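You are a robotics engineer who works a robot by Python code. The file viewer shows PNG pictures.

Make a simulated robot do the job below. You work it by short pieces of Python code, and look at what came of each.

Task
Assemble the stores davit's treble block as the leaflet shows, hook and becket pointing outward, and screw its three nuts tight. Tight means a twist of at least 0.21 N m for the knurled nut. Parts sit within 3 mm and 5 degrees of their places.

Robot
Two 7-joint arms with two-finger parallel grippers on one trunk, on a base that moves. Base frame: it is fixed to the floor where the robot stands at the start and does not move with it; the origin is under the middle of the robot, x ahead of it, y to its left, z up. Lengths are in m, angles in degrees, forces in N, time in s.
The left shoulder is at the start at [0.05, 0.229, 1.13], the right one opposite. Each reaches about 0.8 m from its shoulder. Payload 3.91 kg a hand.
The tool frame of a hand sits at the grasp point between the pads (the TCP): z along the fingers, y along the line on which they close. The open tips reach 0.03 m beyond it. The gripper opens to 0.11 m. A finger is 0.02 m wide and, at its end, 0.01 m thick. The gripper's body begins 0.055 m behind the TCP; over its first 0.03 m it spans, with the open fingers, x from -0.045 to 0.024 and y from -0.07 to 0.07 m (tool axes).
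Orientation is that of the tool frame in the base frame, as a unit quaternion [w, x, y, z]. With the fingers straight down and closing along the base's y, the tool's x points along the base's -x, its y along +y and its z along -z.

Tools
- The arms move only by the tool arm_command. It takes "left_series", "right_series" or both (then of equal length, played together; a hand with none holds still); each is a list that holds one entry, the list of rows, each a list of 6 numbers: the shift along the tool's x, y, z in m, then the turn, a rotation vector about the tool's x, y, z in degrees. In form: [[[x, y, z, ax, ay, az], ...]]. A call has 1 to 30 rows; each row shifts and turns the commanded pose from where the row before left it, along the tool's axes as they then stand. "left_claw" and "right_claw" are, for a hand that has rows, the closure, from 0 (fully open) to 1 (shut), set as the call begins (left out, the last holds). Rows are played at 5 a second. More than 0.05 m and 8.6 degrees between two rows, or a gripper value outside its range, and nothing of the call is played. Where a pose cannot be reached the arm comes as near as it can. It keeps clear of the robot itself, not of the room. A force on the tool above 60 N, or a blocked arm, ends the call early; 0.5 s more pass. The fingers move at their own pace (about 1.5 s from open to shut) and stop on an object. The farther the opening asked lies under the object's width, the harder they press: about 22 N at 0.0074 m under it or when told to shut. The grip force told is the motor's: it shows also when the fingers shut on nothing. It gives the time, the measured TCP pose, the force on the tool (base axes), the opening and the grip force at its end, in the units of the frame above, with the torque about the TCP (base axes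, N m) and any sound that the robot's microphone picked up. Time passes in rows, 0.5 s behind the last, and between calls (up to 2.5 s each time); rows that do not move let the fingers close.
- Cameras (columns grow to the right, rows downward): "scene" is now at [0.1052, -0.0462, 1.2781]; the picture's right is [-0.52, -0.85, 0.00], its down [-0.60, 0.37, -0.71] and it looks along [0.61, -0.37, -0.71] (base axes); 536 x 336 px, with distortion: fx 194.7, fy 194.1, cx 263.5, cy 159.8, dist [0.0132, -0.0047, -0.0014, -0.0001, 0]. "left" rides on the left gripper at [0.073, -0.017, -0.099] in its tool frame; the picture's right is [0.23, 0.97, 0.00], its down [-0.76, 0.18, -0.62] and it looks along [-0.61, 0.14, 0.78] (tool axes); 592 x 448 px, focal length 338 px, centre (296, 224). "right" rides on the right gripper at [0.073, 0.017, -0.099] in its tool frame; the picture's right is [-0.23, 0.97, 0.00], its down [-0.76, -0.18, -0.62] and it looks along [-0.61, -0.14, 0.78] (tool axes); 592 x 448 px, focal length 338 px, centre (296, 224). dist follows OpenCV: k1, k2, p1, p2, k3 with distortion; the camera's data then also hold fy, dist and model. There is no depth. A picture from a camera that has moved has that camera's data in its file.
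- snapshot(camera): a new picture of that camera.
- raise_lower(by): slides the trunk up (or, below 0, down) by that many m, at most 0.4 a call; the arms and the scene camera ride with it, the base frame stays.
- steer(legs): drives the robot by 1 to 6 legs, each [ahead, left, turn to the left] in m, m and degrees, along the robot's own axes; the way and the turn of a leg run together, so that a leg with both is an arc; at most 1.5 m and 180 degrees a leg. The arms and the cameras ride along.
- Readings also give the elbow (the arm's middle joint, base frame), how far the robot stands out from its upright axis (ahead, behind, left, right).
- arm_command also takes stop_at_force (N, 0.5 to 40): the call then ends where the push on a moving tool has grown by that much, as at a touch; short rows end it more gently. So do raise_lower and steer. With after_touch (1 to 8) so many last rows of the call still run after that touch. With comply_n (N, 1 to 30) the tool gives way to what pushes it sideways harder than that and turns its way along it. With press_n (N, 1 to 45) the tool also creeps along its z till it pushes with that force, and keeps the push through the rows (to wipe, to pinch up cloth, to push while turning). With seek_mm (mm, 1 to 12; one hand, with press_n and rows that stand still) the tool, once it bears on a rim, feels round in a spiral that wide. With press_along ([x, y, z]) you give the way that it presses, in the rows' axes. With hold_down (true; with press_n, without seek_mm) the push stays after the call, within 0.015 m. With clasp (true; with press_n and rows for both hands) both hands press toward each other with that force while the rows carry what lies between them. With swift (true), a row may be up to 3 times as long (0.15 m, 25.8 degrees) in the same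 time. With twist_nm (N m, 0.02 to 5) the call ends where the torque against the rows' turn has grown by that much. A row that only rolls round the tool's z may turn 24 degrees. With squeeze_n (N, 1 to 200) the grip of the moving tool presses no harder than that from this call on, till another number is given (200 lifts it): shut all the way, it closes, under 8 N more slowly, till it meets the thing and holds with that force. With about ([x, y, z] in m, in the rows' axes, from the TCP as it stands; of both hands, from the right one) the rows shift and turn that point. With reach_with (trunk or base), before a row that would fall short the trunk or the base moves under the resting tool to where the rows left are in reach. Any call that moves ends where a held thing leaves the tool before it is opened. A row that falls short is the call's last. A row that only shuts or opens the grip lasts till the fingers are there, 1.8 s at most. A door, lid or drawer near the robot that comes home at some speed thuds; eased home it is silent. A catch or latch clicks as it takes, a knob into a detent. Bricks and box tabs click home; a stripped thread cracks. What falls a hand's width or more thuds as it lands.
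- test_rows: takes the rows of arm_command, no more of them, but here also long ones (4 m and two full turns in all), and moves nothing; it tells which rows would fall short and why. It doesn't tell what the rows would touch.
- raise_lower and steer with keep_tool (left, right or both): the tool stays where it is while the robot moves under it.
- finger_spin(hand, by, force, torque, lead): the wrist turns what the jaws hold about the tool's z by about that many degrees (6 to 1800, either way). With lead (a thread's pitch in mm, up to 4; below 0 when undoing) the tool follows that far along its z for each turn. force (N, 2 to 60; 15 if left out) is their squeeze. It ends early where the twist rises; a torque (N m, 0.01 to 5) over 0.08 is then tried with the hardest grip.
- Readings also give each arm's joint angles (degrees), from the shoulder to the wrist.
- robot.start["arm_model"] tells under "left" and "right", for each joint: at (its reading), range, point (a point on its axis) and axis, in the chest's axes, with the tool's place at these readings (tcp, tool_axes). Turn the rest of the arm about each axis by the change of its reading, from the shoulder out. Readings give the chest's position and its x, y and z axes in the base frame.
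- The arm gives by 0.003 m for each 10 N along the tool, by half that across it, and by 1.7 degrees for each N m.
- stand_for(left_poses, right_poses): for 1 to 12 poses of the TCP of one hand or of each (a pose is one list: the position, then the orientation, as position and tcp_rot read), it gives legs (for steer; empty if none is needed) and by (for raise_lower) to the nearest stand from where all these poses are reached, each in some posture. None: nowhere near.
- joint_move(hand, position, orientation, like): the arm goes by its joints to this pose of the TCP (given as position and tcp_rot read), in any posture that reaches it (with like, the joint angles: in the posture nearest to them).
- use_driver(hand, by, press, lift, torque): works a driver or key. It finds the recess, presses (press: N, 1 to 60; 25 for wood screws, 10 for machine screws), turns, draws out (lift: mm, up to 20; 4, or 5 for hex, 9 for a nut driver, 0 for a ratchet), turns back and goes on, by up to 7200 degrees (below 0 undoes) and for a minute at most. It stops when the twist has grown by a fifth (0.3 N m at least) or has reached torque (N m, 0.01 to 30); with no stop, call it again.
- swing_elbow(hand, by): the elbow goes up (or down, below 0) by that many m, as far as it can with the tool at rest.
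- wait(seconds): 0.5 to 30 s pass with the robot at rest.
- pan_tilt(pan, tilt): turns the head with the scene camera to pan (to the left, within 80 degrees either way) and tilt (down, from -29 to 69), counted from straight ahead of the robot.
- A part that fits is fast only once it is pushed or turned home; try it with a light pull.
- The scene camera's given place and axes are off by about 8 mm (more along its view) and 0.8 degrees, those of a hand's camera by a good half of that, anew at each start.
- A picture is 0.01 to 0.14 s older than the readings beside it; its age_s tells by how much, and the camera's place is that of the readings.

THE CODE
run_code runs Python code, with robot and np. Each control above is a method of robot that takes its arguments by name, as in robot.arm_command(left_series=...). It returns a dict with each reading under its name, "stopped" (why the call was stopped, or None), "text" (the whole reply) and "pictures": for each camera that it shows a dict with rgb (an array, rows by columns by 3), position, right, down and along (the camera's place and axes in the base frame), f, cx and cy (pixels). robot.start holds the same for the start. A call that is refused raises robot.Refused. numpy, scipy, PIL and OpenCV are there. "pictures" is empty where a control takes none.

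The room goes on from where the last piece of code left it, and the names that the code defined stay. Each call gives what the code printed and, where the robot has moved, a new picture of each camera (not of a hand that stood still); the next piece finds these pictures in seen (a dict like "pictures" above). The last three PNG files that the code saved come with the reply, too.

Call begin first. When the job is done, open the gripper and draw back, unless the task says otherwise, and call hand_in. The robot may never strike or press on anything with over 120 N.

Request:
begin()

```text
The code runs in /workdir/runs/start0.
clock: 0.0
left_position: [0.3514, 0.0181, 1.122]
left_tcp_rot: [0.0, 0.0, 1.0, 0.0]
left_wrist_force: [-0.3, -0.2, -0.4]
left_ft_torque: [0.0, -0.01, 0.02]
left_grip_width: 0.1101
left_grip_force: 0.1
left_joint angles: [104.6, 16.6, -71.5, 102.8, -70.4, 108.2, -88.4]
left_elbow: [0.3427, 0.3049, 1.2116]
right_position: [0.2984, -0.2904, 1.0911]
right_tcp_rot: [0.0, 0.001, 1.0, 0.0]
right_wrist_force: [0.0, -1.1, 0.0]
right_ft_torque: [0.0, 0.02, 0.0]
right_grip_width: 0.11
right_grip_force: 0.1
right_joint angles: [-8.3, 115.6, 32.2, 129.2, -56.2, 90.2, -131.4]
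right_elbow: [0.0856, -0.5029, 1.2668]
trunk travel left (down, up): [-0.35, 0.153]
robot x, y, heading: [-0.0003, -0.002, -0.0]
stands out: [0.41, 0.295, 0.359, 0.576]
chest position: [0.0003, 0.0004, 1.1303]
chest axes: [[1.0, 0.0, 0.0], [0.0, 1.0, 0.0], [0.0, 0.0, 1.0]]
head pan, tilt: [-31.3, 44.9]
at 0 s; pictures: scene, right, left
```

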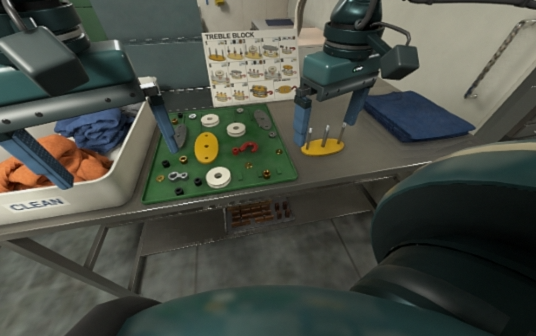

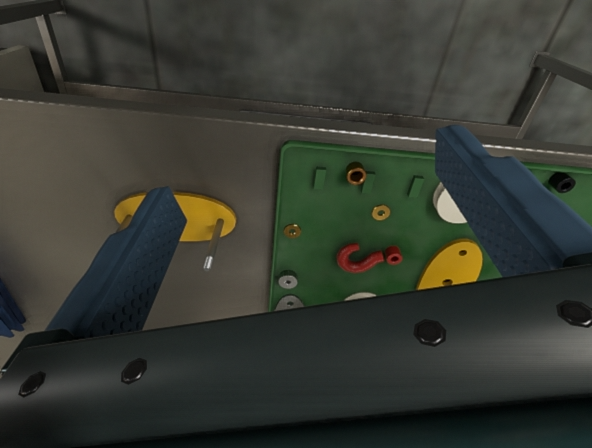

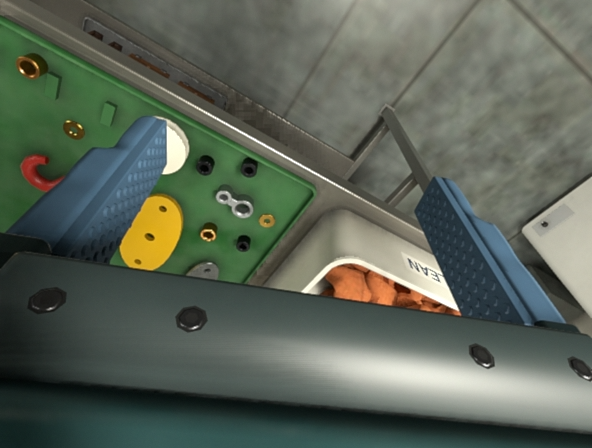

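```python
import cv2, json
from PIL import Image
print(robot.start.keys())
for k,p in robot.start['pictures'].items():
    print(k,{a:(b if a!='rgb' else b.shape) for a,b in p.items()})
print(robot.start['arm_model'])
im=robot.start['pictures']['scene']['rgb']
Image.fromarray(im[10:230,120:380]).resize((1300,1100),Image.BICUBIC).save('a.png')
print([m for m in dir(robot) if not m.startswith('_')])
```

```text
dict_keys(['stopped', 'text', 'clock', 'left_position', 'left_tcp_rot', 'left_wrist_force', 'left_ft_torque', 'left_grip_width', 'left_grip_force', 'left_joint angles', 'left_elbow', 'right_position', 'right_tcp_rot', 'right_wrist_force', 'right_ft_torque', 'right_grip_width', 'right_grip_force', 'right_joint angles', 'right_elbow', 'trunk travel left (down, up)', 'robot x, y, heading', 'stands out', 'chest position', 'chest axes', 'head pan, tilt', 'pictures', 'arm_model'])
scene {'position': array([ 0.1052, -0.0462,  1.2781]), 'right': array([-0.5197, -0.8543,  0.    ]), 'down': array([-0.6026,  0.3666, -0.7089]), 'along': array([ 0.6056, -0.3684, -0.7054]), 'f': 194.7, 'cx': 263.5, 'cy': 159.8, 'fy': 194.1, 'dist': array([ 0.0132, -0.0047, -0.0014, -0.0001,  0.    ]), 'model': 'radial', 'age_s': 0.023, 'rgb': (336, 536, 3)}
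right {'position': array([ 0.2263, -0.2721,  1.1902]), 'right': array([ 2.274e-01,  9.738e-01, -6.000e-04]), 'down': array([ 0.7611, -0.1774,  0.6239]), 'along': array([ 0.6075, -0.1423, -0.7815]), 'f': 338.3, 'cx': 296.0, 'cy': 224.0, 'age_s': 0.033, 'rgb': (448, 592, 3)}
left {'position': array([ 2.79e-01, -1.20e-03,  1.22e+00]), 'right': array([-2.277e-01,  9.737e-01, -1.000e-04]), 'down': array([0.7624, 0.1783, 0.6221]), 'along': array([ 0.6058,  0.1416, -0.7829]), 'f': 338.3, 'cx': 296.0, 'cy': 224.0, 'age_s': 0.023, 'rgb': (448, 592, 3)}
{'left': {'at': [104.56, 16.65, -71.49, 102.78, -70.43, 108.24, -88.39], 'range': [[-66.0, 170.0], [-23.0, 147.0], [-147.0, 147.0], [2.0, 144.0], [-164.0, 164.0], [-115.0, 115.0], [-172.0, 172.0]], 'point': [[0.05, 0.1646, 0.0], [0.05, 0.229, 0.0], [0.1362, 0.2556, 0.0224], [0.3411, 0.2997, 0.0822], [0.3575, 0.2101, 0.1186], [0.352, 0.0164, 0.1824], [0.352, 0.0164, 0.1274]], 'axis': [[0.0, -1.0, 0.0], [-0.2514, 0.0, 0.9679], [-0.9273, -0.2865, -0.2408], [0.3264, -0.3042, -0.8949], [0.0266, 0.9494, -0.313], [0.9996, -0.028, -0.0001], [0.0001, 0.0001, 1.0]], 'slides': [False, False, False, False, False, False, False], 'tcp': [0.352, 0.0164, -0.0076], 'tool_axes': [[-1.0, 0.0, 0.0001], [0.0, 1.0, -0.0001], [-0.0001, -0.0001, -1.0]]}, 'right': {'at': [-8.26, 115.65, 32.23, 129.24, -56.24, 90.15, -131.4], 'range': [[-66.0, 170.0], [-23.0, 147.0], [-147.0, 147.0], [2.0, 144.0], [-164.0, 164.0], [-115.0, 115.0], [-172.0, 172.0]], 'point': [[0.05, -0.1646, 0.0], [0.05, -0.229, 0.0], [0.0558, -0.3128, 0.0398], [0.0874, -0.5038, 0.1399], [0.1634, -0.443, 0.1513], [0.2986, -0.2902, 0.152], [0.2986, -0.2901, 0.097]], 'axis': [[0.0, -1.0, 0.0], [-0.9896, 0.0, 0.1436], [0.0622, -0.9015, 0.4284], [-0.4183, 0.3661, 0.8312], [0.6625, 0.7491, 0.0034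], [-0.7491, 0.6625, -0.0002], [0.0006, 0.0004, -1.0]], 'slides': [False, False, False, False, False, False, False], 'tcp': [0.2987, -0.2901, -0.038], 'tool_axes': [[-1.0, 0.0015, -0.0006], [0.0015, 1.0, 0.0004], [0.0006, 0.0004, -1.0]]}}
['Refused', 'start']
at 0 s; pictures: a.png
```

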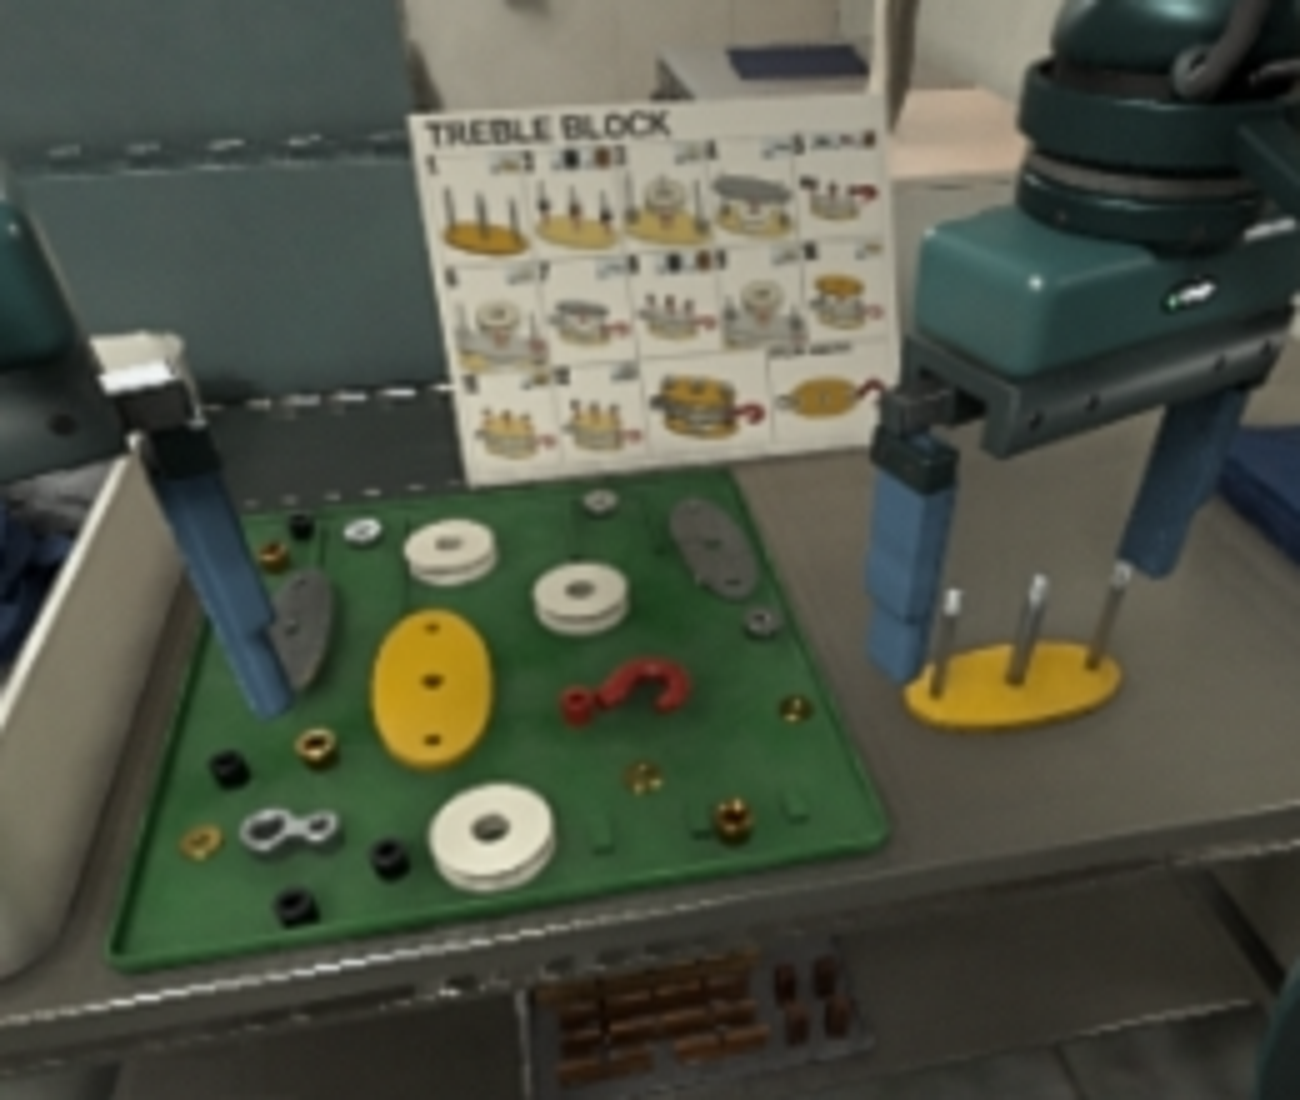

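```python
from scipy.spatial.transform import Rotation as Rot
np.set_printoptions(precision=4,suppress=True,linewidth=150)
def ray(p,u,v):
    fy=p.get('fy',p['f'])
    x=(u-p['cx'])/p['f']; y=(v-p['cy'])/fy
    if 'dist' in p:
        K=np.array([[p['f'],0,p['cx']],[0,fy,p['cy']],[0,0,1]])
        x,y=cv2.undistortPoints(np.array([[[u,v]]],float),K,np.array(p['dist']))[0,0]
    d=np.array(p['along'])+x*np.array(p['right'])+y*np.array(p['down'])
    return np.array(p['position'],float),d/np.linalg.norm(d)
def onz(p,u,v,z):
    o,d=ray(p,u,v); return o+d*(z-o[2])/d[2]
def tri(obs):
    A=np.zeros((3,3));b=np.zeros(3);R=[ray(*o) for o in obs]
    for o,d in R:
        M=np.eye(3)-np.outer(d,d);A+=M;b+=M@o
    X=np.linalg.solve(A,b)
    return X,[round(float(np.linalg.norm(np.cross(X-o,d)))*1000,1) for o,d in R]
def proj(p,X):
    d=np.array(X)-p['position'];z=d@p['along']
    return np.array([p['cx']+p['f']*(d@p['right'])/z,p['cy']+p.get('fy',p['f'])*(d@p['down'])/z])
S=robot.start['pictures']
sc=lambda u,v:(S['scene'],120+u/5-.4,10+v/5-.4)
print('hookeye',tri([sc(577,698),(S['right'],394,255)]))
print('bush',tri([sc(733,808),(S['right'],356,175),(S['left'],29,67)]))
print('washer',tri([sc(644,777),(S['right'],381,213),(S['left'],73,129)]))
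print('post top',tri([sc(953,593),(S['right'],207,267)]))
print('post bot',tri([sc(937,695),(S['right'],219,222)]))
print('washer2',tri([sc(200,842),(S['left'],267,220)]))
```

```text
hookeye (array([ 0.567 , -0.2152,  0.8525]), [3.9, 3.9])
bush (array([ 0.4316, -0.2506,  0.8482]), [3.1, 4.8, 3.4])
washer (array([ 0.4998, -0.2252,  0.8339]), [6.6, 8.5, 2.5])
post top (array([ 0.4625, -0.4304,  0.9232]), [6.6, 6.6])
post bot (array([ 0.4663, -0.4363,  0.8339]), [8.5, 8.5])
washer2 (array([0.5838, 0.0251, 0.8299]), [1.5, 1.5])
at 0 s; pictures: none, as the robot has not moved
```

```python
for n,(u,v) in dict(trayFL=(110,965),trayFR=(888,840),trayBR=(735,470),trayBL=(235,520),leafL=(470,485),leafR=(900,445),plateC=(1015,685),edgeL=(0,1020),edgeR=(1300,800)).items():
    print(n,onz(*sc(u,v),0.835))
r=robot.pan_tilt(pan=-28,tilt=38)
print(r['text'])
```

```text
trayFL [0.5151 0.0797 0.835 ]
trayFR [ 0.37   -0.3238  0.835 ]
trayBR [ 0.788 -0.478  0.835]
trayBL [ 0.934  -0.0724  0.835 ]
leafL [ 0.8871 -0.2628  0.835 ]
leafR [ 0.7469 -0.6354  0.835 ]
plateC [ 0.4348 -0.4858  0.835 ]
edgeL [0.5087 0.1311 0.835 ]
edgeR [ 0.2643 -0.5586  0.835 ]
clock: 1.1
left_position: [0.3514, 0.0181, 1.1221]
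left_tcp_rot: [0.0, 0.0, 1.0, 0.0]
left_wrist_force: [0.7, 0.1, -0.5]
left_ft_torque: [0.01, -0.01, 0.0]
left_grip_width: 0.1101
left_grip_force: 0.1
left_joint angles: [104.6, 16.7, -71.5, 102.8, -70.4, 108.2, -88.4]
left_elbow: [0.3427, 0.3049, 1.2116]
right_position: [0.2984, -0.2904, 1.0911]
right_tcp_rot: [0.0, 0.001, 1.0, 0.0]
right_wrist_force: [-0.9, -0.6, -0.6]
right_ft_torque: [0.01, -0.01, -0.03]
right_grip_width: 0.11
right_grip_force: 0.1
right_joint angles: [-8.3, 115.6, 32.2, 129.2, -56.2, 90.2, -131.4]
right_elbow: [0.0856, -0.5029, 1.2668]
trunk travel left (down, up): [-0.35, 0.153]
robot x, y, heading: [-0.0003, -0.002, -0.0]
stands out: [0.41, 0.295, 0.359, 0.576]
chest position: [0.0003, 0.0004, 1.1303]
chest axes: [[1.0, 0.0, 0.0], [0.0, 1.0, 0.0], [0.0, 0.0, 1.0]]
head pan, tilt: [-28.0, 37.9]
at 1 s; pictures: scene
```

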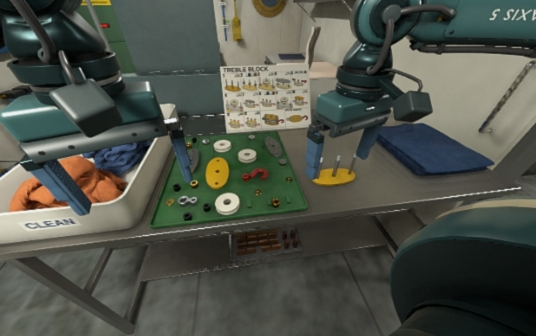

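```python
ST=dict(r)
def upd(r):
    global ST
    for k,v in r.items():
        if k not in('pictures',): ST[k]=v
    return r
def q2R(q): return Rot.from_quat([q[1],q[2],q[3],q[0]]).as_matrix()
def R2q(R):
    q=Rot.from_matrix(R).as_quat(); return [float(q[3]),float(q[0]),float(q[1]),float(q[2])]
def pose(h): return np.array(ST[h+'_position'],float),q2R(ST[h+'_tcp_rot'])
def Rz(a): return Rot.from_euler('z',a,degrees=True).as_matrix()
def Ry(a): return Rot.from_euler('y',a,degrees=True).as_matrix()
def Rx(a): return Rot.from_euler('x',a,degrees=True).as_matrix()
R0=np.diag([-1.,1,-1])
def Rd(yaw,tilt=0,roll=0):  # tilt>0: fingers point forward
    return Rz(yaw)@Ry(-tilt)@Rx(roll)@R0
def mkrows(p0,Ra,p1,Rb,step=0.03,astep=7,nmin=1):
    w=Rot.from_matrix(Ra.T@Rb).as_rotvec()
    n=int(max(nmin,np.ceil(np.linalg.norm(p1-p0)/step),np.ceil(np.degrees(np.linalg.norm(w))/astep)))
    rows=[];R=Ra.copy();dR=Rot.from_rotvec(w/n).as_matrix()
    for i in range(n):
        rows.append([float(x) for x in list(R.T@(p1-p0)/n)+list(np.degrees(w/n))]);R=R@dR
    return rows
def brief(h,r=None):
    p,R=pose(h)
    print(h,'t',ST['clock'],'p',p,'z',R[:,2],'yaw %.1f'%np.degrees(np.arctan2(-R[0,1],R[1,1])),'F',ST[h+'_wrist_force'],'T',ST[h+'_ft_torque'],'w',ST[h+'_grip_width'],'gf',ST[h+'_grip_force'],'stop',ST['stopped'])
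def cmd(h,rows,claw=None,**kw):
    a={h+'_series':[rows]}
    if claw is not None:a[h+'_claw']=float(claw)
    return upd(robot.arm_command(**a,**kw))
def move(h,p1,Rb=None,claw=None,step=0.03,astep=7,q=False,**kw):
    p0,Ra=pose(h)
    if Rb is None:Rb=Ra
    rows=mkrows(p0,Ra,np.array(p1,float),Rb,step,astep)
    for i in range(0,len(rows),30):
        r=cmd(h,rows[i:i+30],claw,**kw)
        if r['stopped']:break
    if not q: brief(h)
    return r
def test(h,p1,Rb):
    p0,Ra=pose(h)
    rows=mkrows(p0,Ra,np.array(p1,float),Rb,0.05,12)
    r=robot.test_rows(**{h+'_series':[rows]});print(r['text']);return r
YAW=-19.5
TA=Rz(YAW)
def W(a,b,z): return TA@np.array([a,b,z])
def T(p): return TA.T@np.array(p)
print(T(pose('right')[0]),T(pose('left')[0]))
test('right',W(0.68,-0.17,1.05),Rd(YAW,50))
print(robot.stand_for(right_poses=[list(W(0.86,-0.1,0.85))+R2q(Rd(YAW)),list(W(0.57,-0.31,0.95))+R2q(Rd(YAW))])['text'])
```

```text
[ 0.3782 -0.1741  1.0911] [0.3252 0.1344 1.1221]
every row is in reach
legs: [[0.225, 0.0, 0.0], [0.0, 0.0, 15.0]]
by: 0.0
at 1 s; pictures: scene
```

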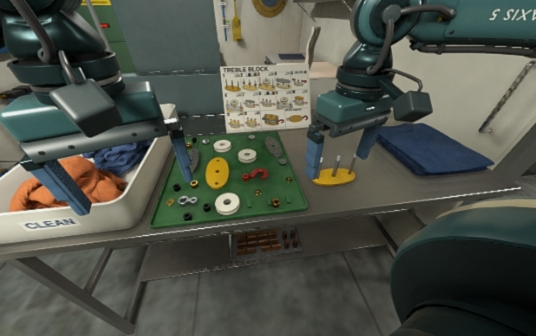

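```python
r=move('right',W(0.68,-0.17,1.05),Rd(YAW,50))
print(ST['right_joint angles'],ST['chest position'])
def show(im,box=None,s=2,name='a.png',flip=False):
    if isinstance(im,dict): im=im['rgb']
    if box: im=im[box[1]:box[3],box[0]:box[2]]
    if flip: im=im[::-1,::-1]
    Image.fromarray(np.ascontiguousarray(im)).resize((int(im.shape[1]*s),int(im.shape[0]*s)),Image.BICUBIC).save(name)
print(r['pictures'].keys())
show(r['pictures']['right'],flip=True,s=2.5)
```

```text
right t 3.7 p [ 0.5853 -0.3865  1.0511] z [ 0.7183 -0.2553 -0.6472] yaw -19.5 F [-0.4, 0.2, 0.4] T [0.02, -0.01, -0.04] w 0.11 gf 0.0 stop None
[-39.7, 129.4, 29.1, 101.8, -116.9, 45.6, -99.6] [0.0003, 0.0003, 1.1285]
dict_keys([])
Traceback (most recent call last):
  File "code5", line 10, in <module>
    show(r['pictures']['right'],flip=True,s=2.5)
         ~~~~~~~~~~~~~^^^^^^^^^
KeyError: 'right'
at 4 s; pictures: scene, right
```

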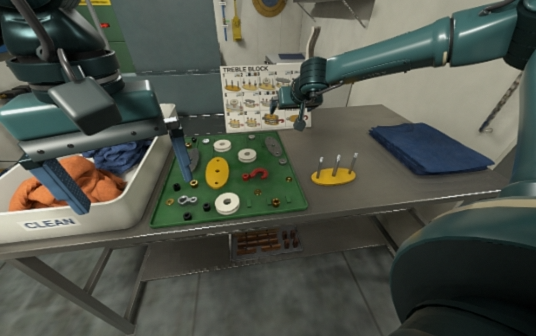

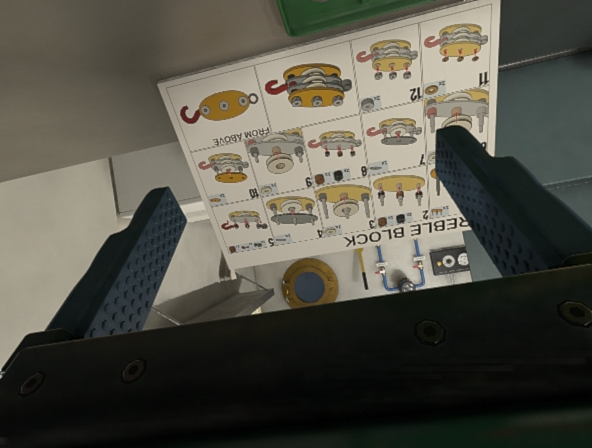

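```python
def snap(c): return robot.snapshot(camera=c)['pictures'][c]
p=snap('right');P1=p
show(p,(150,0,520,280),4,flip=True)
s2=seen['scene']
print('BR',T(tri([(p,157,79),(s2,310,127.5)])[0]))
print('TR',T(tri([(p,231,270),(S['scene'],120+885/5,10+96/5)])[0]))
print('BR',T(tri([(p,157,79),(S['scene'],120+903/5,10+445/5)])[0]))
print(T(p['position']))
```

```text
BR [ 1.1455 -0.4489  0.7099]
TR [ 1.0333 -0.3344  1.0882]
BR [ 1.2478 -0.499   0.6532]
[ 0.5577 -0.1519  1.0597]
at 4 s; pictures: a.png
```

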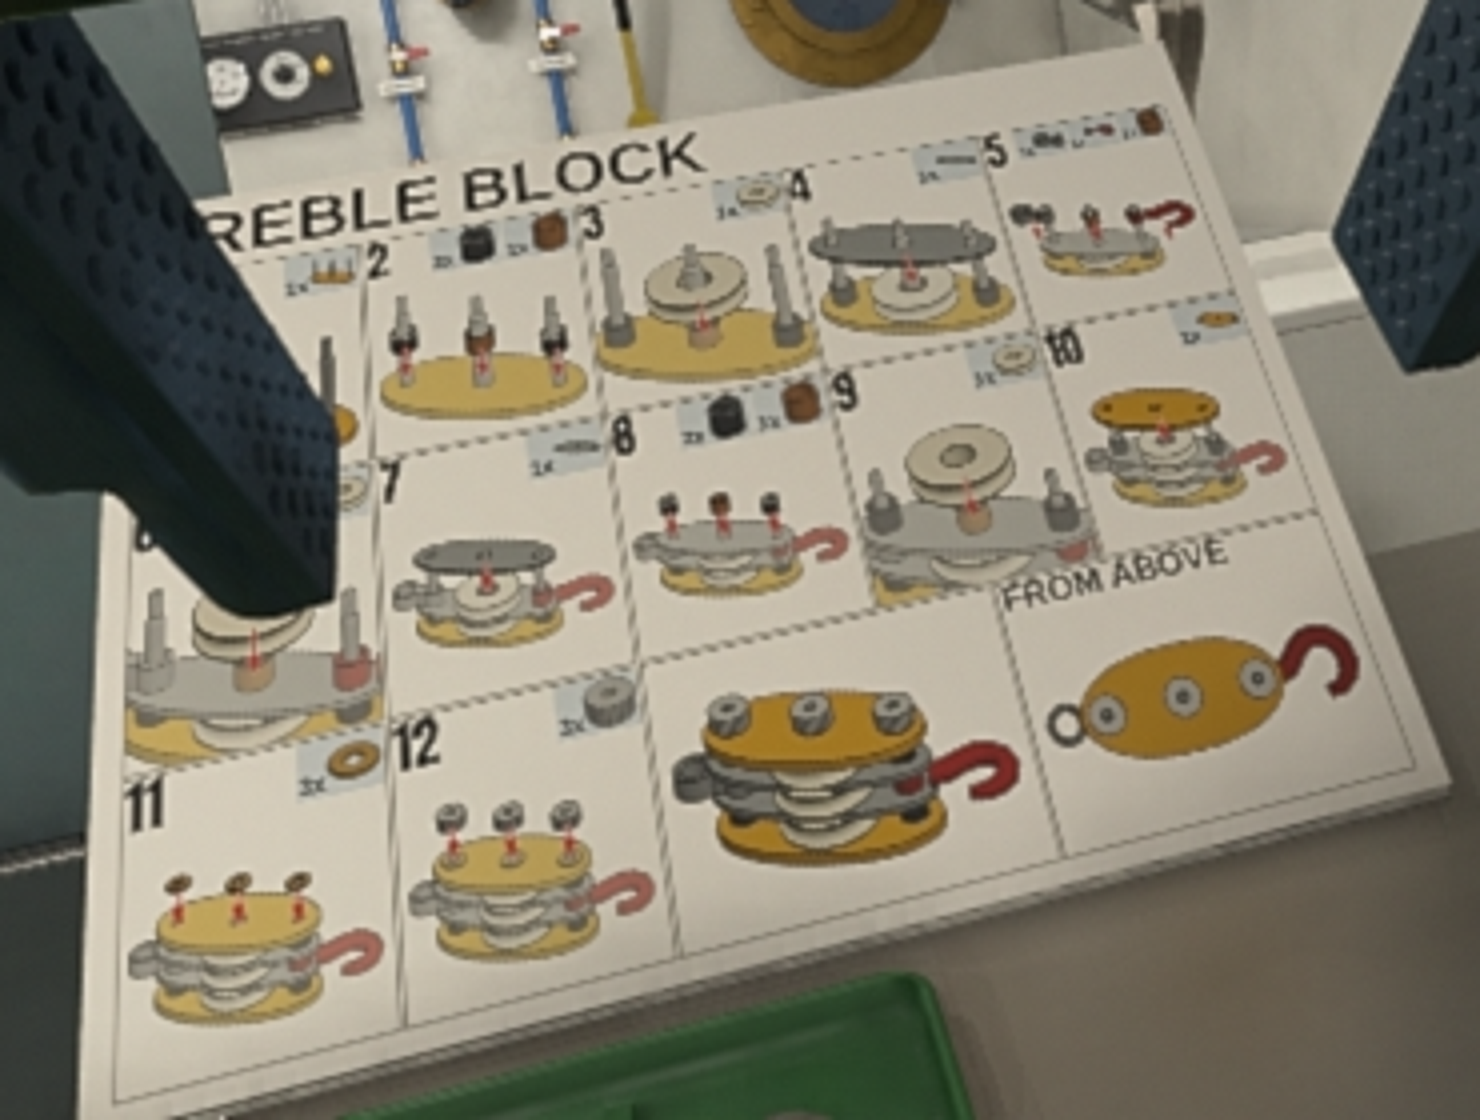

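```python
r=move('right',W(0.5,-0.2,1.08),Rd(YAW,0))
r=move('left',[0.36,0.1,1.12],Rd(0,-38))
print(ST['stands out'])
```

```text
right t 5.7 p [ 0.4019 -0.3549  1.0786] z [ 0.0059 -0.001  -1.    ] yaw -19.2 F [0.2, 0.7, 0.2] T [0.06, 0.03, 0.0] w 0.11 gf 0.1 stop None
left t 7.3 p [0.3606 0.0976 1.1198] z [-0.6181  0.     -0.7861] yaw -0.0 F [0.6, -0.7, -0.2] T [0.01, 0.0, -0.01] w 0.1101 gf 0.0 stop None
[0.534, 0.295, 0.411, 0.561]
at 7 s; pictures: scene, right, left
```

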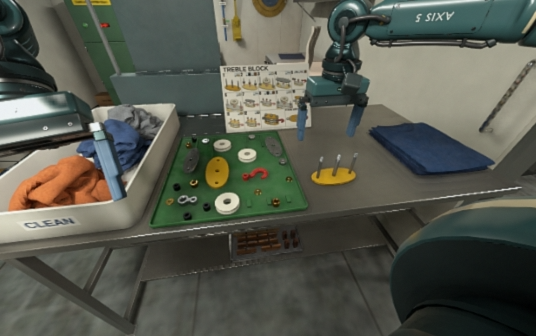

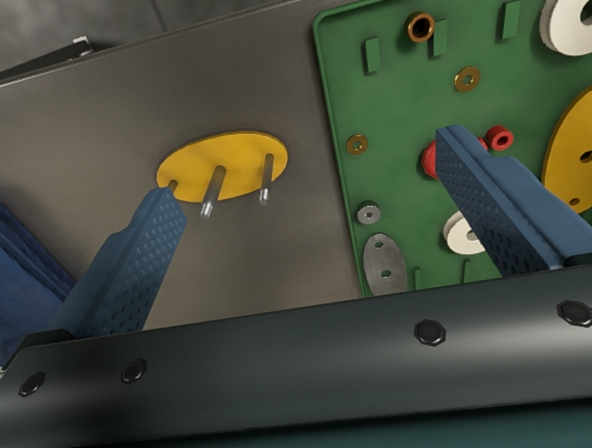

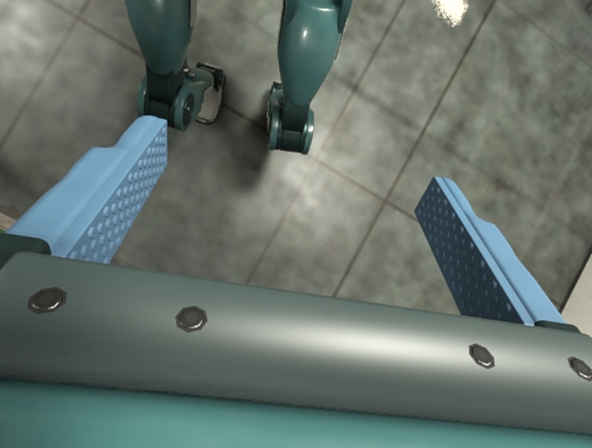

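```python
L1=seen['left'];R1=seen['right']
r=move('left',[0.38,0.15,1.08],Rd(0,-62))
L2=snap('left')
print(L1['position'],L2['position'])
```

```text
left t 8.6 p [0.3774 0.1459 1.0821] z [-0.8674 -0.0049 -0.4976] yaw 0.0 F [0.6, -0.5, 0.6] T [0.02, 0.0, 0.02] w 0.1101 gf 0.2 stop None
[0.3647 0.081  1.2425] [0.4271 0.1305 1.1938]
at 9 s; pictures: scene, left
```

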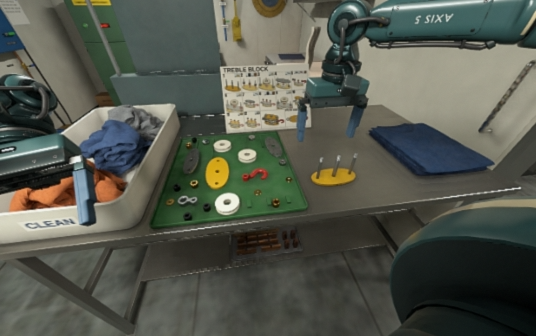

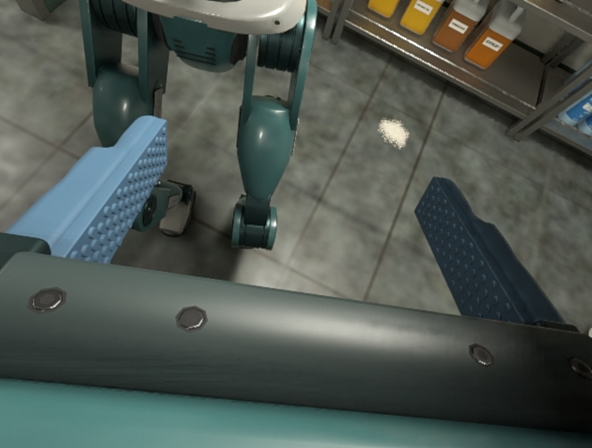

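```python
print('knee',tri([(L1,270,147),(L2,234,246)]),tri([(L1,308,153),(L2,273,249)]))
for z in (0.7,0.8,0.9): print(onz(L2,230,22,z))
r=move('left',[0.30,0.22,1.15],Rd(0,0))
print(ST['stands out'])
for z in (0.1,0.2,0.3,0.4,0.5): print(z,T(onz(seen['scene'],180,277,z)),T(onz(seen['scene'],360,250,z)))
```

```text
knee (array([0.1705, 0.1006, 0.3478]), [1.2, 1.2]) (array([0.1737, 0.1974, 0.3879]), [0.9, 0.9])
[-0.1716  0.0216  0.7   ]
[-0.0503  0.0437  0.8   ]
[0.0709 0.0657 0.9   ]
left t 10.9 p [0.3007 0.2209 1.1524] z [ 0.002   0.01   -0.9999] yaw 0.3 F [0.2, 0.5, 0.8] T [0.04, 0.02, -0.02] w 0.1101 gf 0.0 stop None
[0.45, 0.295, 0.54, 0.561]
0.1 [0.6418 0.3892 0.1   ] [ 0.6369 -0.6871  0.1   ]
0.2 [0.598  0.3561 0.2   ] [ 0.5935 -0.6297  0.2   ]
0.3 [0.5542 0.3231 0.3   ] [ 0.5501 -0.5722  0.3   ]
0.4 [0.5105 0.29   0.4   ] [ 0.5068 -0.5148  0.4   ]
0.5 [0.4667 0.2569 0.5   ] [ 0.4634 -0.4574  0.5   ]
at 11 s; pictures: scene, left
```

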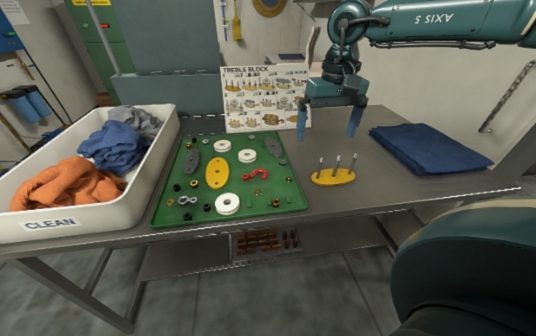

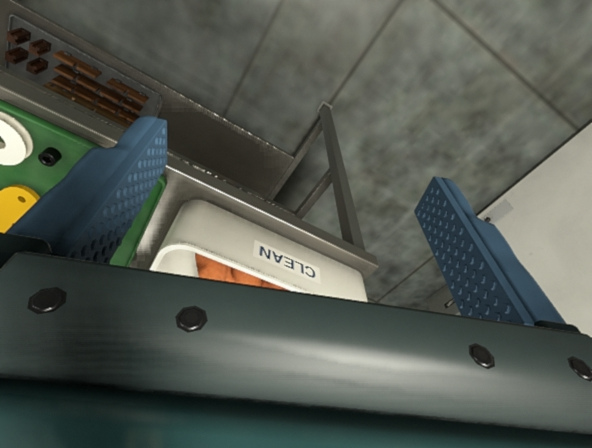

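```python
rough=dict(sp1=(297,905),sp2=(389,857),sp3=(229,768),sp4=(300,525),bu1=(733,815),bu2=(316,747),bu3=(272,553),sh1=(491,835),sh2=(582,597),sh3=(450,550),gp1=(712,547),gp2=(292,630),yp=(432,685),hook=(577,705),becket=(318,828),w1=(795,708),w2=(644,777),w3=(200,842),n1=(762,622),n2=(600,502),n3=(363,532))
RP={}
for k,(u,v) in rough.items():
    RP[k]=onz(*sc(u,v),0.845);print(k,T(RP[k]))
base=list(W(0.57,-0.31,0.90))+R2q(Rd(YAW+90));base2=list(W(0.57,-0.31,0.90))+R2q(Rd(YAW-90))
for b in (base,base2):
  print(robot.stand_for(right_poses=[list(RP[k]+[0,0,.02])+R2q(Rd(YAW)) for k in ('sp1','sp4','n2','w3','bu1')]+[b])['text'])
print(robot.stand_for(right_poses=[list(RP[k]+[0,0,.02])+R2q(Rd(YAW)) for k in ('gp1','n2','bu1','sh3')]+[base],left_poses=[list(RP[k]+[0,0,.02])+R2q(Rd(YAW)) for k in ('sp1','sp4','n3','w3')]+[base2])['text'])
```

```text
sp1 [0.471  0.1513 0.845 ]
sp2 [0.4951 0.1036 0.845 ]
sp3 [0.5877 0.2021 0.845 ]
sp4 [0.8683 0.185  0.845 ]
bu1 [ 0.4862 -0.0943  0.845 ]
bu2 [0.5961 0.1513 0.845 ]
bu3 [0.8301 0.2028 0.845 ]
sh1 [0.4998 0.0463 0.845 ]
sh2 [ 0.7223 -0.0303  0.845 ]
sh3 [0.8064 0.0655 0.845 ]
gp1 [ 0.7685 -0.1391  0.845 ]
gp2 [0.7242 0.1778 0.845 ]
yp [0.6423 0.0797 0.845 ]
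hook [ 0.6022 -0.0141  0.845 ]
becket [0.5258 0.1446 0.845 ]
w1 [ 0.5699 -0.1546  0.845 ]
w2 [ 0.5278 -0.0475  0.845 ]
w3 [0.5286 0.2098 0.845 ]
n1 [ 0.6648 -0.1551  0.845 ]
n2 [ 0.855  -0.0598  0.845 ]
n3 [0.8472 0.1342 0.845 ]
legs: [[0.225, 0.075, 0.0], [0.0, 0.0, 15.0]]
by: 0.1
legs: [[0.225, 0.075, 0.0], [0.0, 0.0, 15.0]]
by: 0.1
legs: None
by: None
at 11 s; pictures: scene
```

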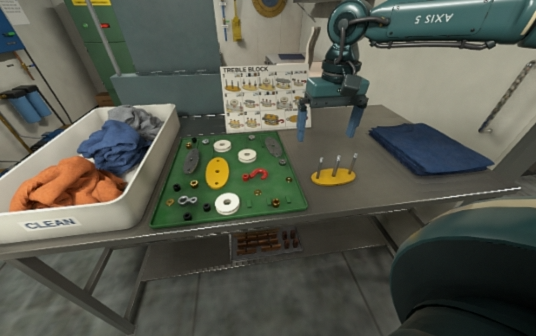

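```python
AM=robot.start['arm_model']
from scipy.optimize import least_squares
def _rot(ax,a):
    K=np.array([[0,-ax[2],ax[1]],[ax[2],0,-ax[0]],[-ax[1],ax[0],0]]);return np.eye(3)+np.sin(a)*K+(1-np.cos(a))*K@K
MD={h:dict(at=np.array(AM[h]['at']),rg=np.array(AM[h]['range']),pt=np.array(AM[h]['point']),ax=np.array([np.array(a)/np.linalg.norm(a) for a in AM[h]['axis']]),tcp=np.array(AM[h]['tcp']),R=Rot.from_matrix(np.array(AM[h]['tool_axes']).T).as_matrix()) for h in AM}
def fk(h,q,full=False):
    m=MD[h];R=np.eye(3);t=np.zeros(3);P=[];A=[]
    for i in range(7):
        P.append(R@m['pt'][i]+t);A.append(R@m['ax'][i])
        Ri=_rot(m['ax'][i],np.radians(q[i]-m['at'][i]))
        t=R@(m['pt'][i]-Ri@m['pt'][i])+t;R=R@Ri
    if full:return R@m['tcp']+t,R@m['R'],np.array(P),np.array(A)
    return R@m['tcp']+t,R@m['R']
def ik(h,p,R,q0,margin=4,it=60):
    m=MD[h];q=np.array(q0,float);lo=m['rg'][:,0]+margin;hi=m['rg'][:,1]-margin
    for _ in range(it):
        pp,RR,P,A=fk(h,q,True)
        e=np.r_[p-pp,0.2*Rot.from_matrix(R@RR.T).as_rotvec()]
        if np.linalg.norm(e)<3e-4:return q,True
        J=np.vstack([np.cross(A,pp-P).T,0.2*A.T])
        for k in range(2):
            dq=J.T@np.linalg.solve(J@J.T+1e-4*np.eye(6),e)
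            bl=((q<=lo+1e-6)&(dq<0))|((q>=hi-1e-6)&(dq>0))
            if not bl.any():break
            J[:,bl]=0
        dq=np.degrees(dq);dq*=min(1,20/np.abs(dq).max())
        q=np.clip(q+dq,lo,hi)
    return q,False
print(fk('right',ST['right_joint angles'])[0]+ST['chest position'],ST['right_position'])
rng=np.random.default_rng(0)
def reach(h,pT,yaw,ch,hd=0,tilt=0,n=4):
    pc=Rz(-hd)@(np.array(pT)-ch);R=Rd(yaw-hd,tilt)
    seeds=[[0,60,0,90,-30,60,-100],MD['right']['at'],[60,30,-40,80,-60,90,-80],MD['left']['at'],[30,80,20,60,-90,60,0]]
    for s in seeds[:n+1]:
        q,ok=ik(h,pc,R,s,it=40)
        if ok:return q
    return None
for ch in ([0.2,0.0,1.13],[0.22,-0.05,1.13],[0.22,-0.05,1.2],[0.22,0.1,1.18]):
    ch=np.array(ch);print(ch)
    for h in('right','left'):
        print(h,[k for k in RP if any(reach(h,T(RP[k])+[0,0,.02],y,ch) is not None for y in (0,))], [(y,reach(h,[0.57,-0.36,0.95],y,ch) is not None) for y in (-90,-45,0,45,90)])
```

```text
[ 0.4031 -0.3559  1.0785] [0.403, -0.357, 1.078]
[0.2  0.   1.13]
right ['sp1', 'sp2', 'bu1', 'bu2', 'sh1', 'sh2', 'gp1', 'yp', 'hook', 'becket', 'w1', 'w2', 'n1'] [(-90, True), (-45, True), (0, True), (45, False), (90, True)]
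left ['sp1', 'sp2', 'sp3', 'bu1', 'bu2', 'bu3', 'sh1', 'sh2', 'sh3', 'gp2', 'yp', 'hook', 'becket', 'w1', 'w2', 'w3', 'n1', 'n3'] [(-90, False), (-45, False), (0, False), (45, False), (90, False)]
[ 0.22 -0.05  1.13]
right ['sp2', 'bu1', 'sh1', 'sh2', 'gp1', 'yp', 'hook', 'w1', 'w2', 'n1'] [(-90, True), (-45, True), (0, True), (45, False), (90, True)]
left ['sp2', 'sp3', 'sp4', 'bu1', 'bu2', 'bu3', 'sh1', 'sh2', 'sh3', 'gp1', 'gp2', 'yp', 'hook', 'becket', 'w1', 'w2', 'w3', 'n1', 'n3'] [(-90, False), (-45, False), (0, False), (45, False), (90, False)]
[ 0.22 -0.05  1.2 ]
right ['sp2', 'bu1', 'sh1', 'sh2', 'gp1', 'yp', 'hook', 'w1', 'w2', 'n1'] [(-90, True), (-45, True), (0, True), (45, False), (90, True)]
left ['sp1', 'sp2', 'sp3', 'bu1', 'bu2', 'bu3', 'sh1', 'sh2', 'sh3', 'gp2', 'yp', 'hook', 'becket', 'w1', 'w2', 'w3', 'n1', 'n3'] [(-90, False), (-45, False), (0, False), (45, False), (90, False)]
[0.22 0.1  1.18]
right ['sp1', 'sp2', 'sp3', 'bu1', 'bu2', 'sh1', 'sh2', 'sh3', 'gp1', 'gp2', 'yp', 'hook', 'becket', 'w1', 'w2', 'w3', 'n1', 'n2'] [(-90, True), (-45, True), (0, True), (45, True), (90, True)]
left ['sp1', 'sp2', 'sp3', 'bu2', 'bu3', 'sh1', 'sh3', 'gp2', 'yp', 'hook', 'becket', 'w2', 'w3'] [(-90, False), (-45, False), (0, False), (45, False), (90, False)]
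at 11 s; pictures: none, as the robot has not moved
```

```python
r=move('left',[0.27,0.2,1.17],Rd(0,0))
r=move('right',[0.33,-0.22,1.12],Rd(0,0))
r=upd(robot.steer(legs=[[0,0,-19.5],[0.12,0.05,0]]))
print(r['text'])
```

```text
left t 11.8 p [0.2691 0.1998 1.1694] z [-0.004  0.004 -1.   ] yaw -0.1 F [-0.4, -0.4, 0.5] T [0.01, 0.0, -0.01] w 0.1101 gf 0.1 stop None
right t 13.5 p [ 0.3302 -0.2197  1.1209] z [ 0.004  0.    -1.   ] yaw -0.0 F [-0.9, -0.2, 0.0] T [-0.04, 0.0, 0.02] w 0.11 gf 0.0 stop None
clock: 16.1
left_position: [0.4498, 0.1081, 1.1681]
left_tcp_rot: [-0.003, 0.171, 0.985, -0.001]
left_wrist_force: [-0.3, -0.5, -0.5]
left_ft_torque: [-0.06, 0.02, 0.03]
left_grip_width: 0.1101
left_grip_force: 0.0
left_joint angles: [153.1, 53.8, -109.6, 124.5, -42.0, 97.8, -112.6]
left_elbow: [0.4207, 0.3988, 1.3055]
right_position: [0.3684, -0.3096, 1.1188]
right_tcp_rot: [0.001, 0.169, 0.986, 0.0]
right_wrist_force: [1.2, 0.6, -0.4]
right_ft_torque: [0.03, -0.01, -0.02]
right_grip_width: 0.11
right_grip_force: 0.1
right_joint angles: [-19.4, 132.6, 44.4, 121.5, -47.3, 82.9, -127.4]
right_elbow: [0.1092, -0.4576, 1.3303]
trunk travel left (down, up): [-0.35, 0.153]
robot x, y, heading: [0.1323, 0.009, -19.3]
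stands out: [0.378, 0.295, 0.534, 0.519]
chest position: [0.1287, 0.0083, 1.1302]
chest axes: [[0.9434, -0.3316, -0.0004], [0.3316, 0.9434, -0.0001], [0.0004, -0.0001, 1.0]]
head pan, tilt: [-28.0, 37.9]
at 16 s; pictures: scene, right, left
```

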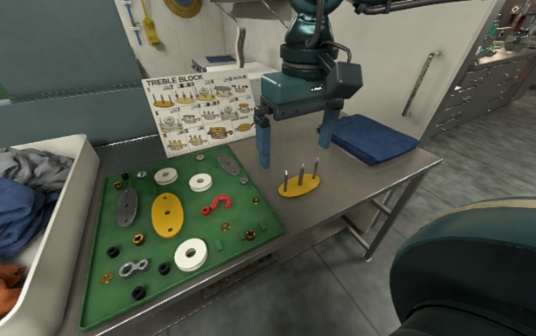

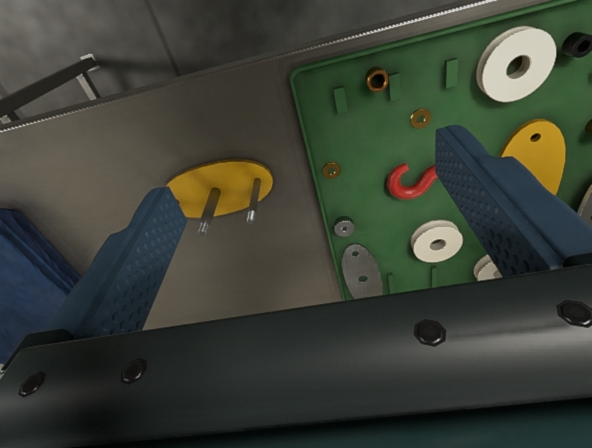

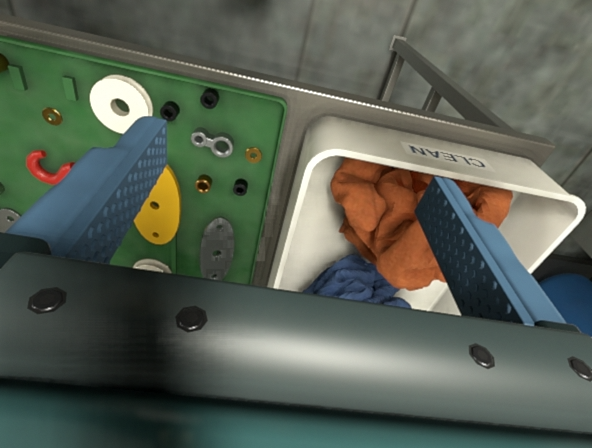

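```python
r=upd(robot.steer(legs=[[0.08,0.02,0]]))
print(r['stopped'],r['robot x, y, heading'],r['clock'],T(r['chest position']))
r=upd(robot.pan_tilt(pan=-15,tilt=48))
```

```text
None [0.2093, -0.0012, -19.3] 17.4 [0.1982 0.0695 1.1291]
at 19 s; pictures: scene, right, left
```

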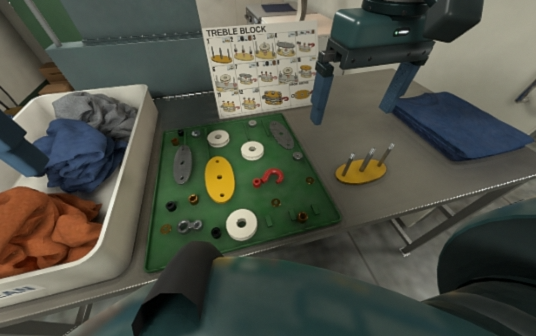

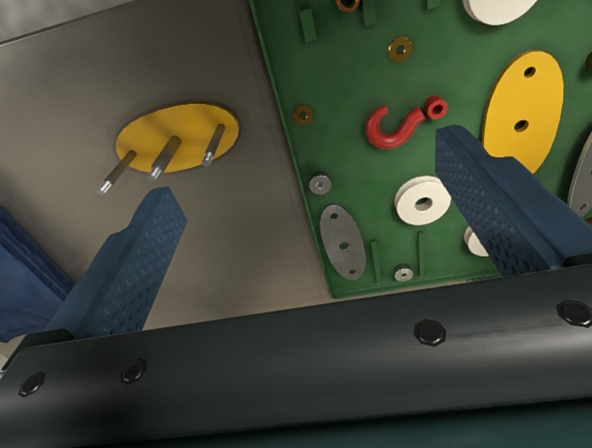

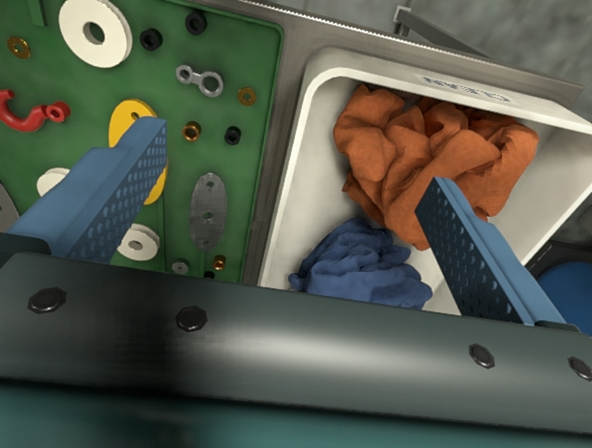

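```python
Sx=seen['scene']
print('BL',T(tri([(Sx,219.5,119),sc(470,485)])[0]),'TL',T(tri([(Sx,204,28),sc(410,115)])[0]),'BR',T(onz(P1,157,79,0.835)), 'TR',T(tri([(P1,231,270),(S['scene'],120+885/5,10+96/5)])[0]))
def mv(h,abz,yaw=0,tilt=0,roll=0,**kw): return move(h,W(*abz),Rd(YAW+yaw,tilt,roll),**kw)
r=mv('left',(0.45,0.33,1.2),0)
LV=[]
for abz,yaw,tilt in (((0.76,-0.06,1.06),0,48),((0.78,-0.2,1.04),0,52)):
    r=mv('right',abz,yaw,tilt);robot.wait(seconds=0.5)
    LV.append(snap('right'))
show(LV[0],(90,0,560,290),3,'a.png',True);show(LV[1],(90,0,560,290),3,'b.png',True)
```

```text
BL [0.9628 0.0524 0.8131] TL [1.0678 0.0456 1.0866] BR [ 0.9442 -0.3467  0.835 ] TR [ 1.0333 -0.3344  1.0882]
left t 19.6 p [0.534  0.1617 1.1996] z [ 0.  0. -1.] yaw -19.8 F [0.4, 0.1, -0.7] T [0.0, -0.03, -0.02] w 0.1101 gf 0.1 stop None
right t 21.8 p [ 0.6969 -0.3089  1.0599] z [ 0.7027 -0.2462 -0.6675] yaw -19.4 F [0.3, 0.6, -1.7] T [-0.02, -0.03, 0.0] w 0.11 gf 0.0 stop None
right t 23.8 p [ 0.6678 -0.4505  1.0402] z [ 0.7432 -0.2626 -0.6154] yaw -19.3 F [0.6, 0.1, -0.4] T [0.02, 0.02, -0.01] w 0.11 gf 0.0 stop None
at 24 s; pictures: scene, right, left, a.png, b.png
```

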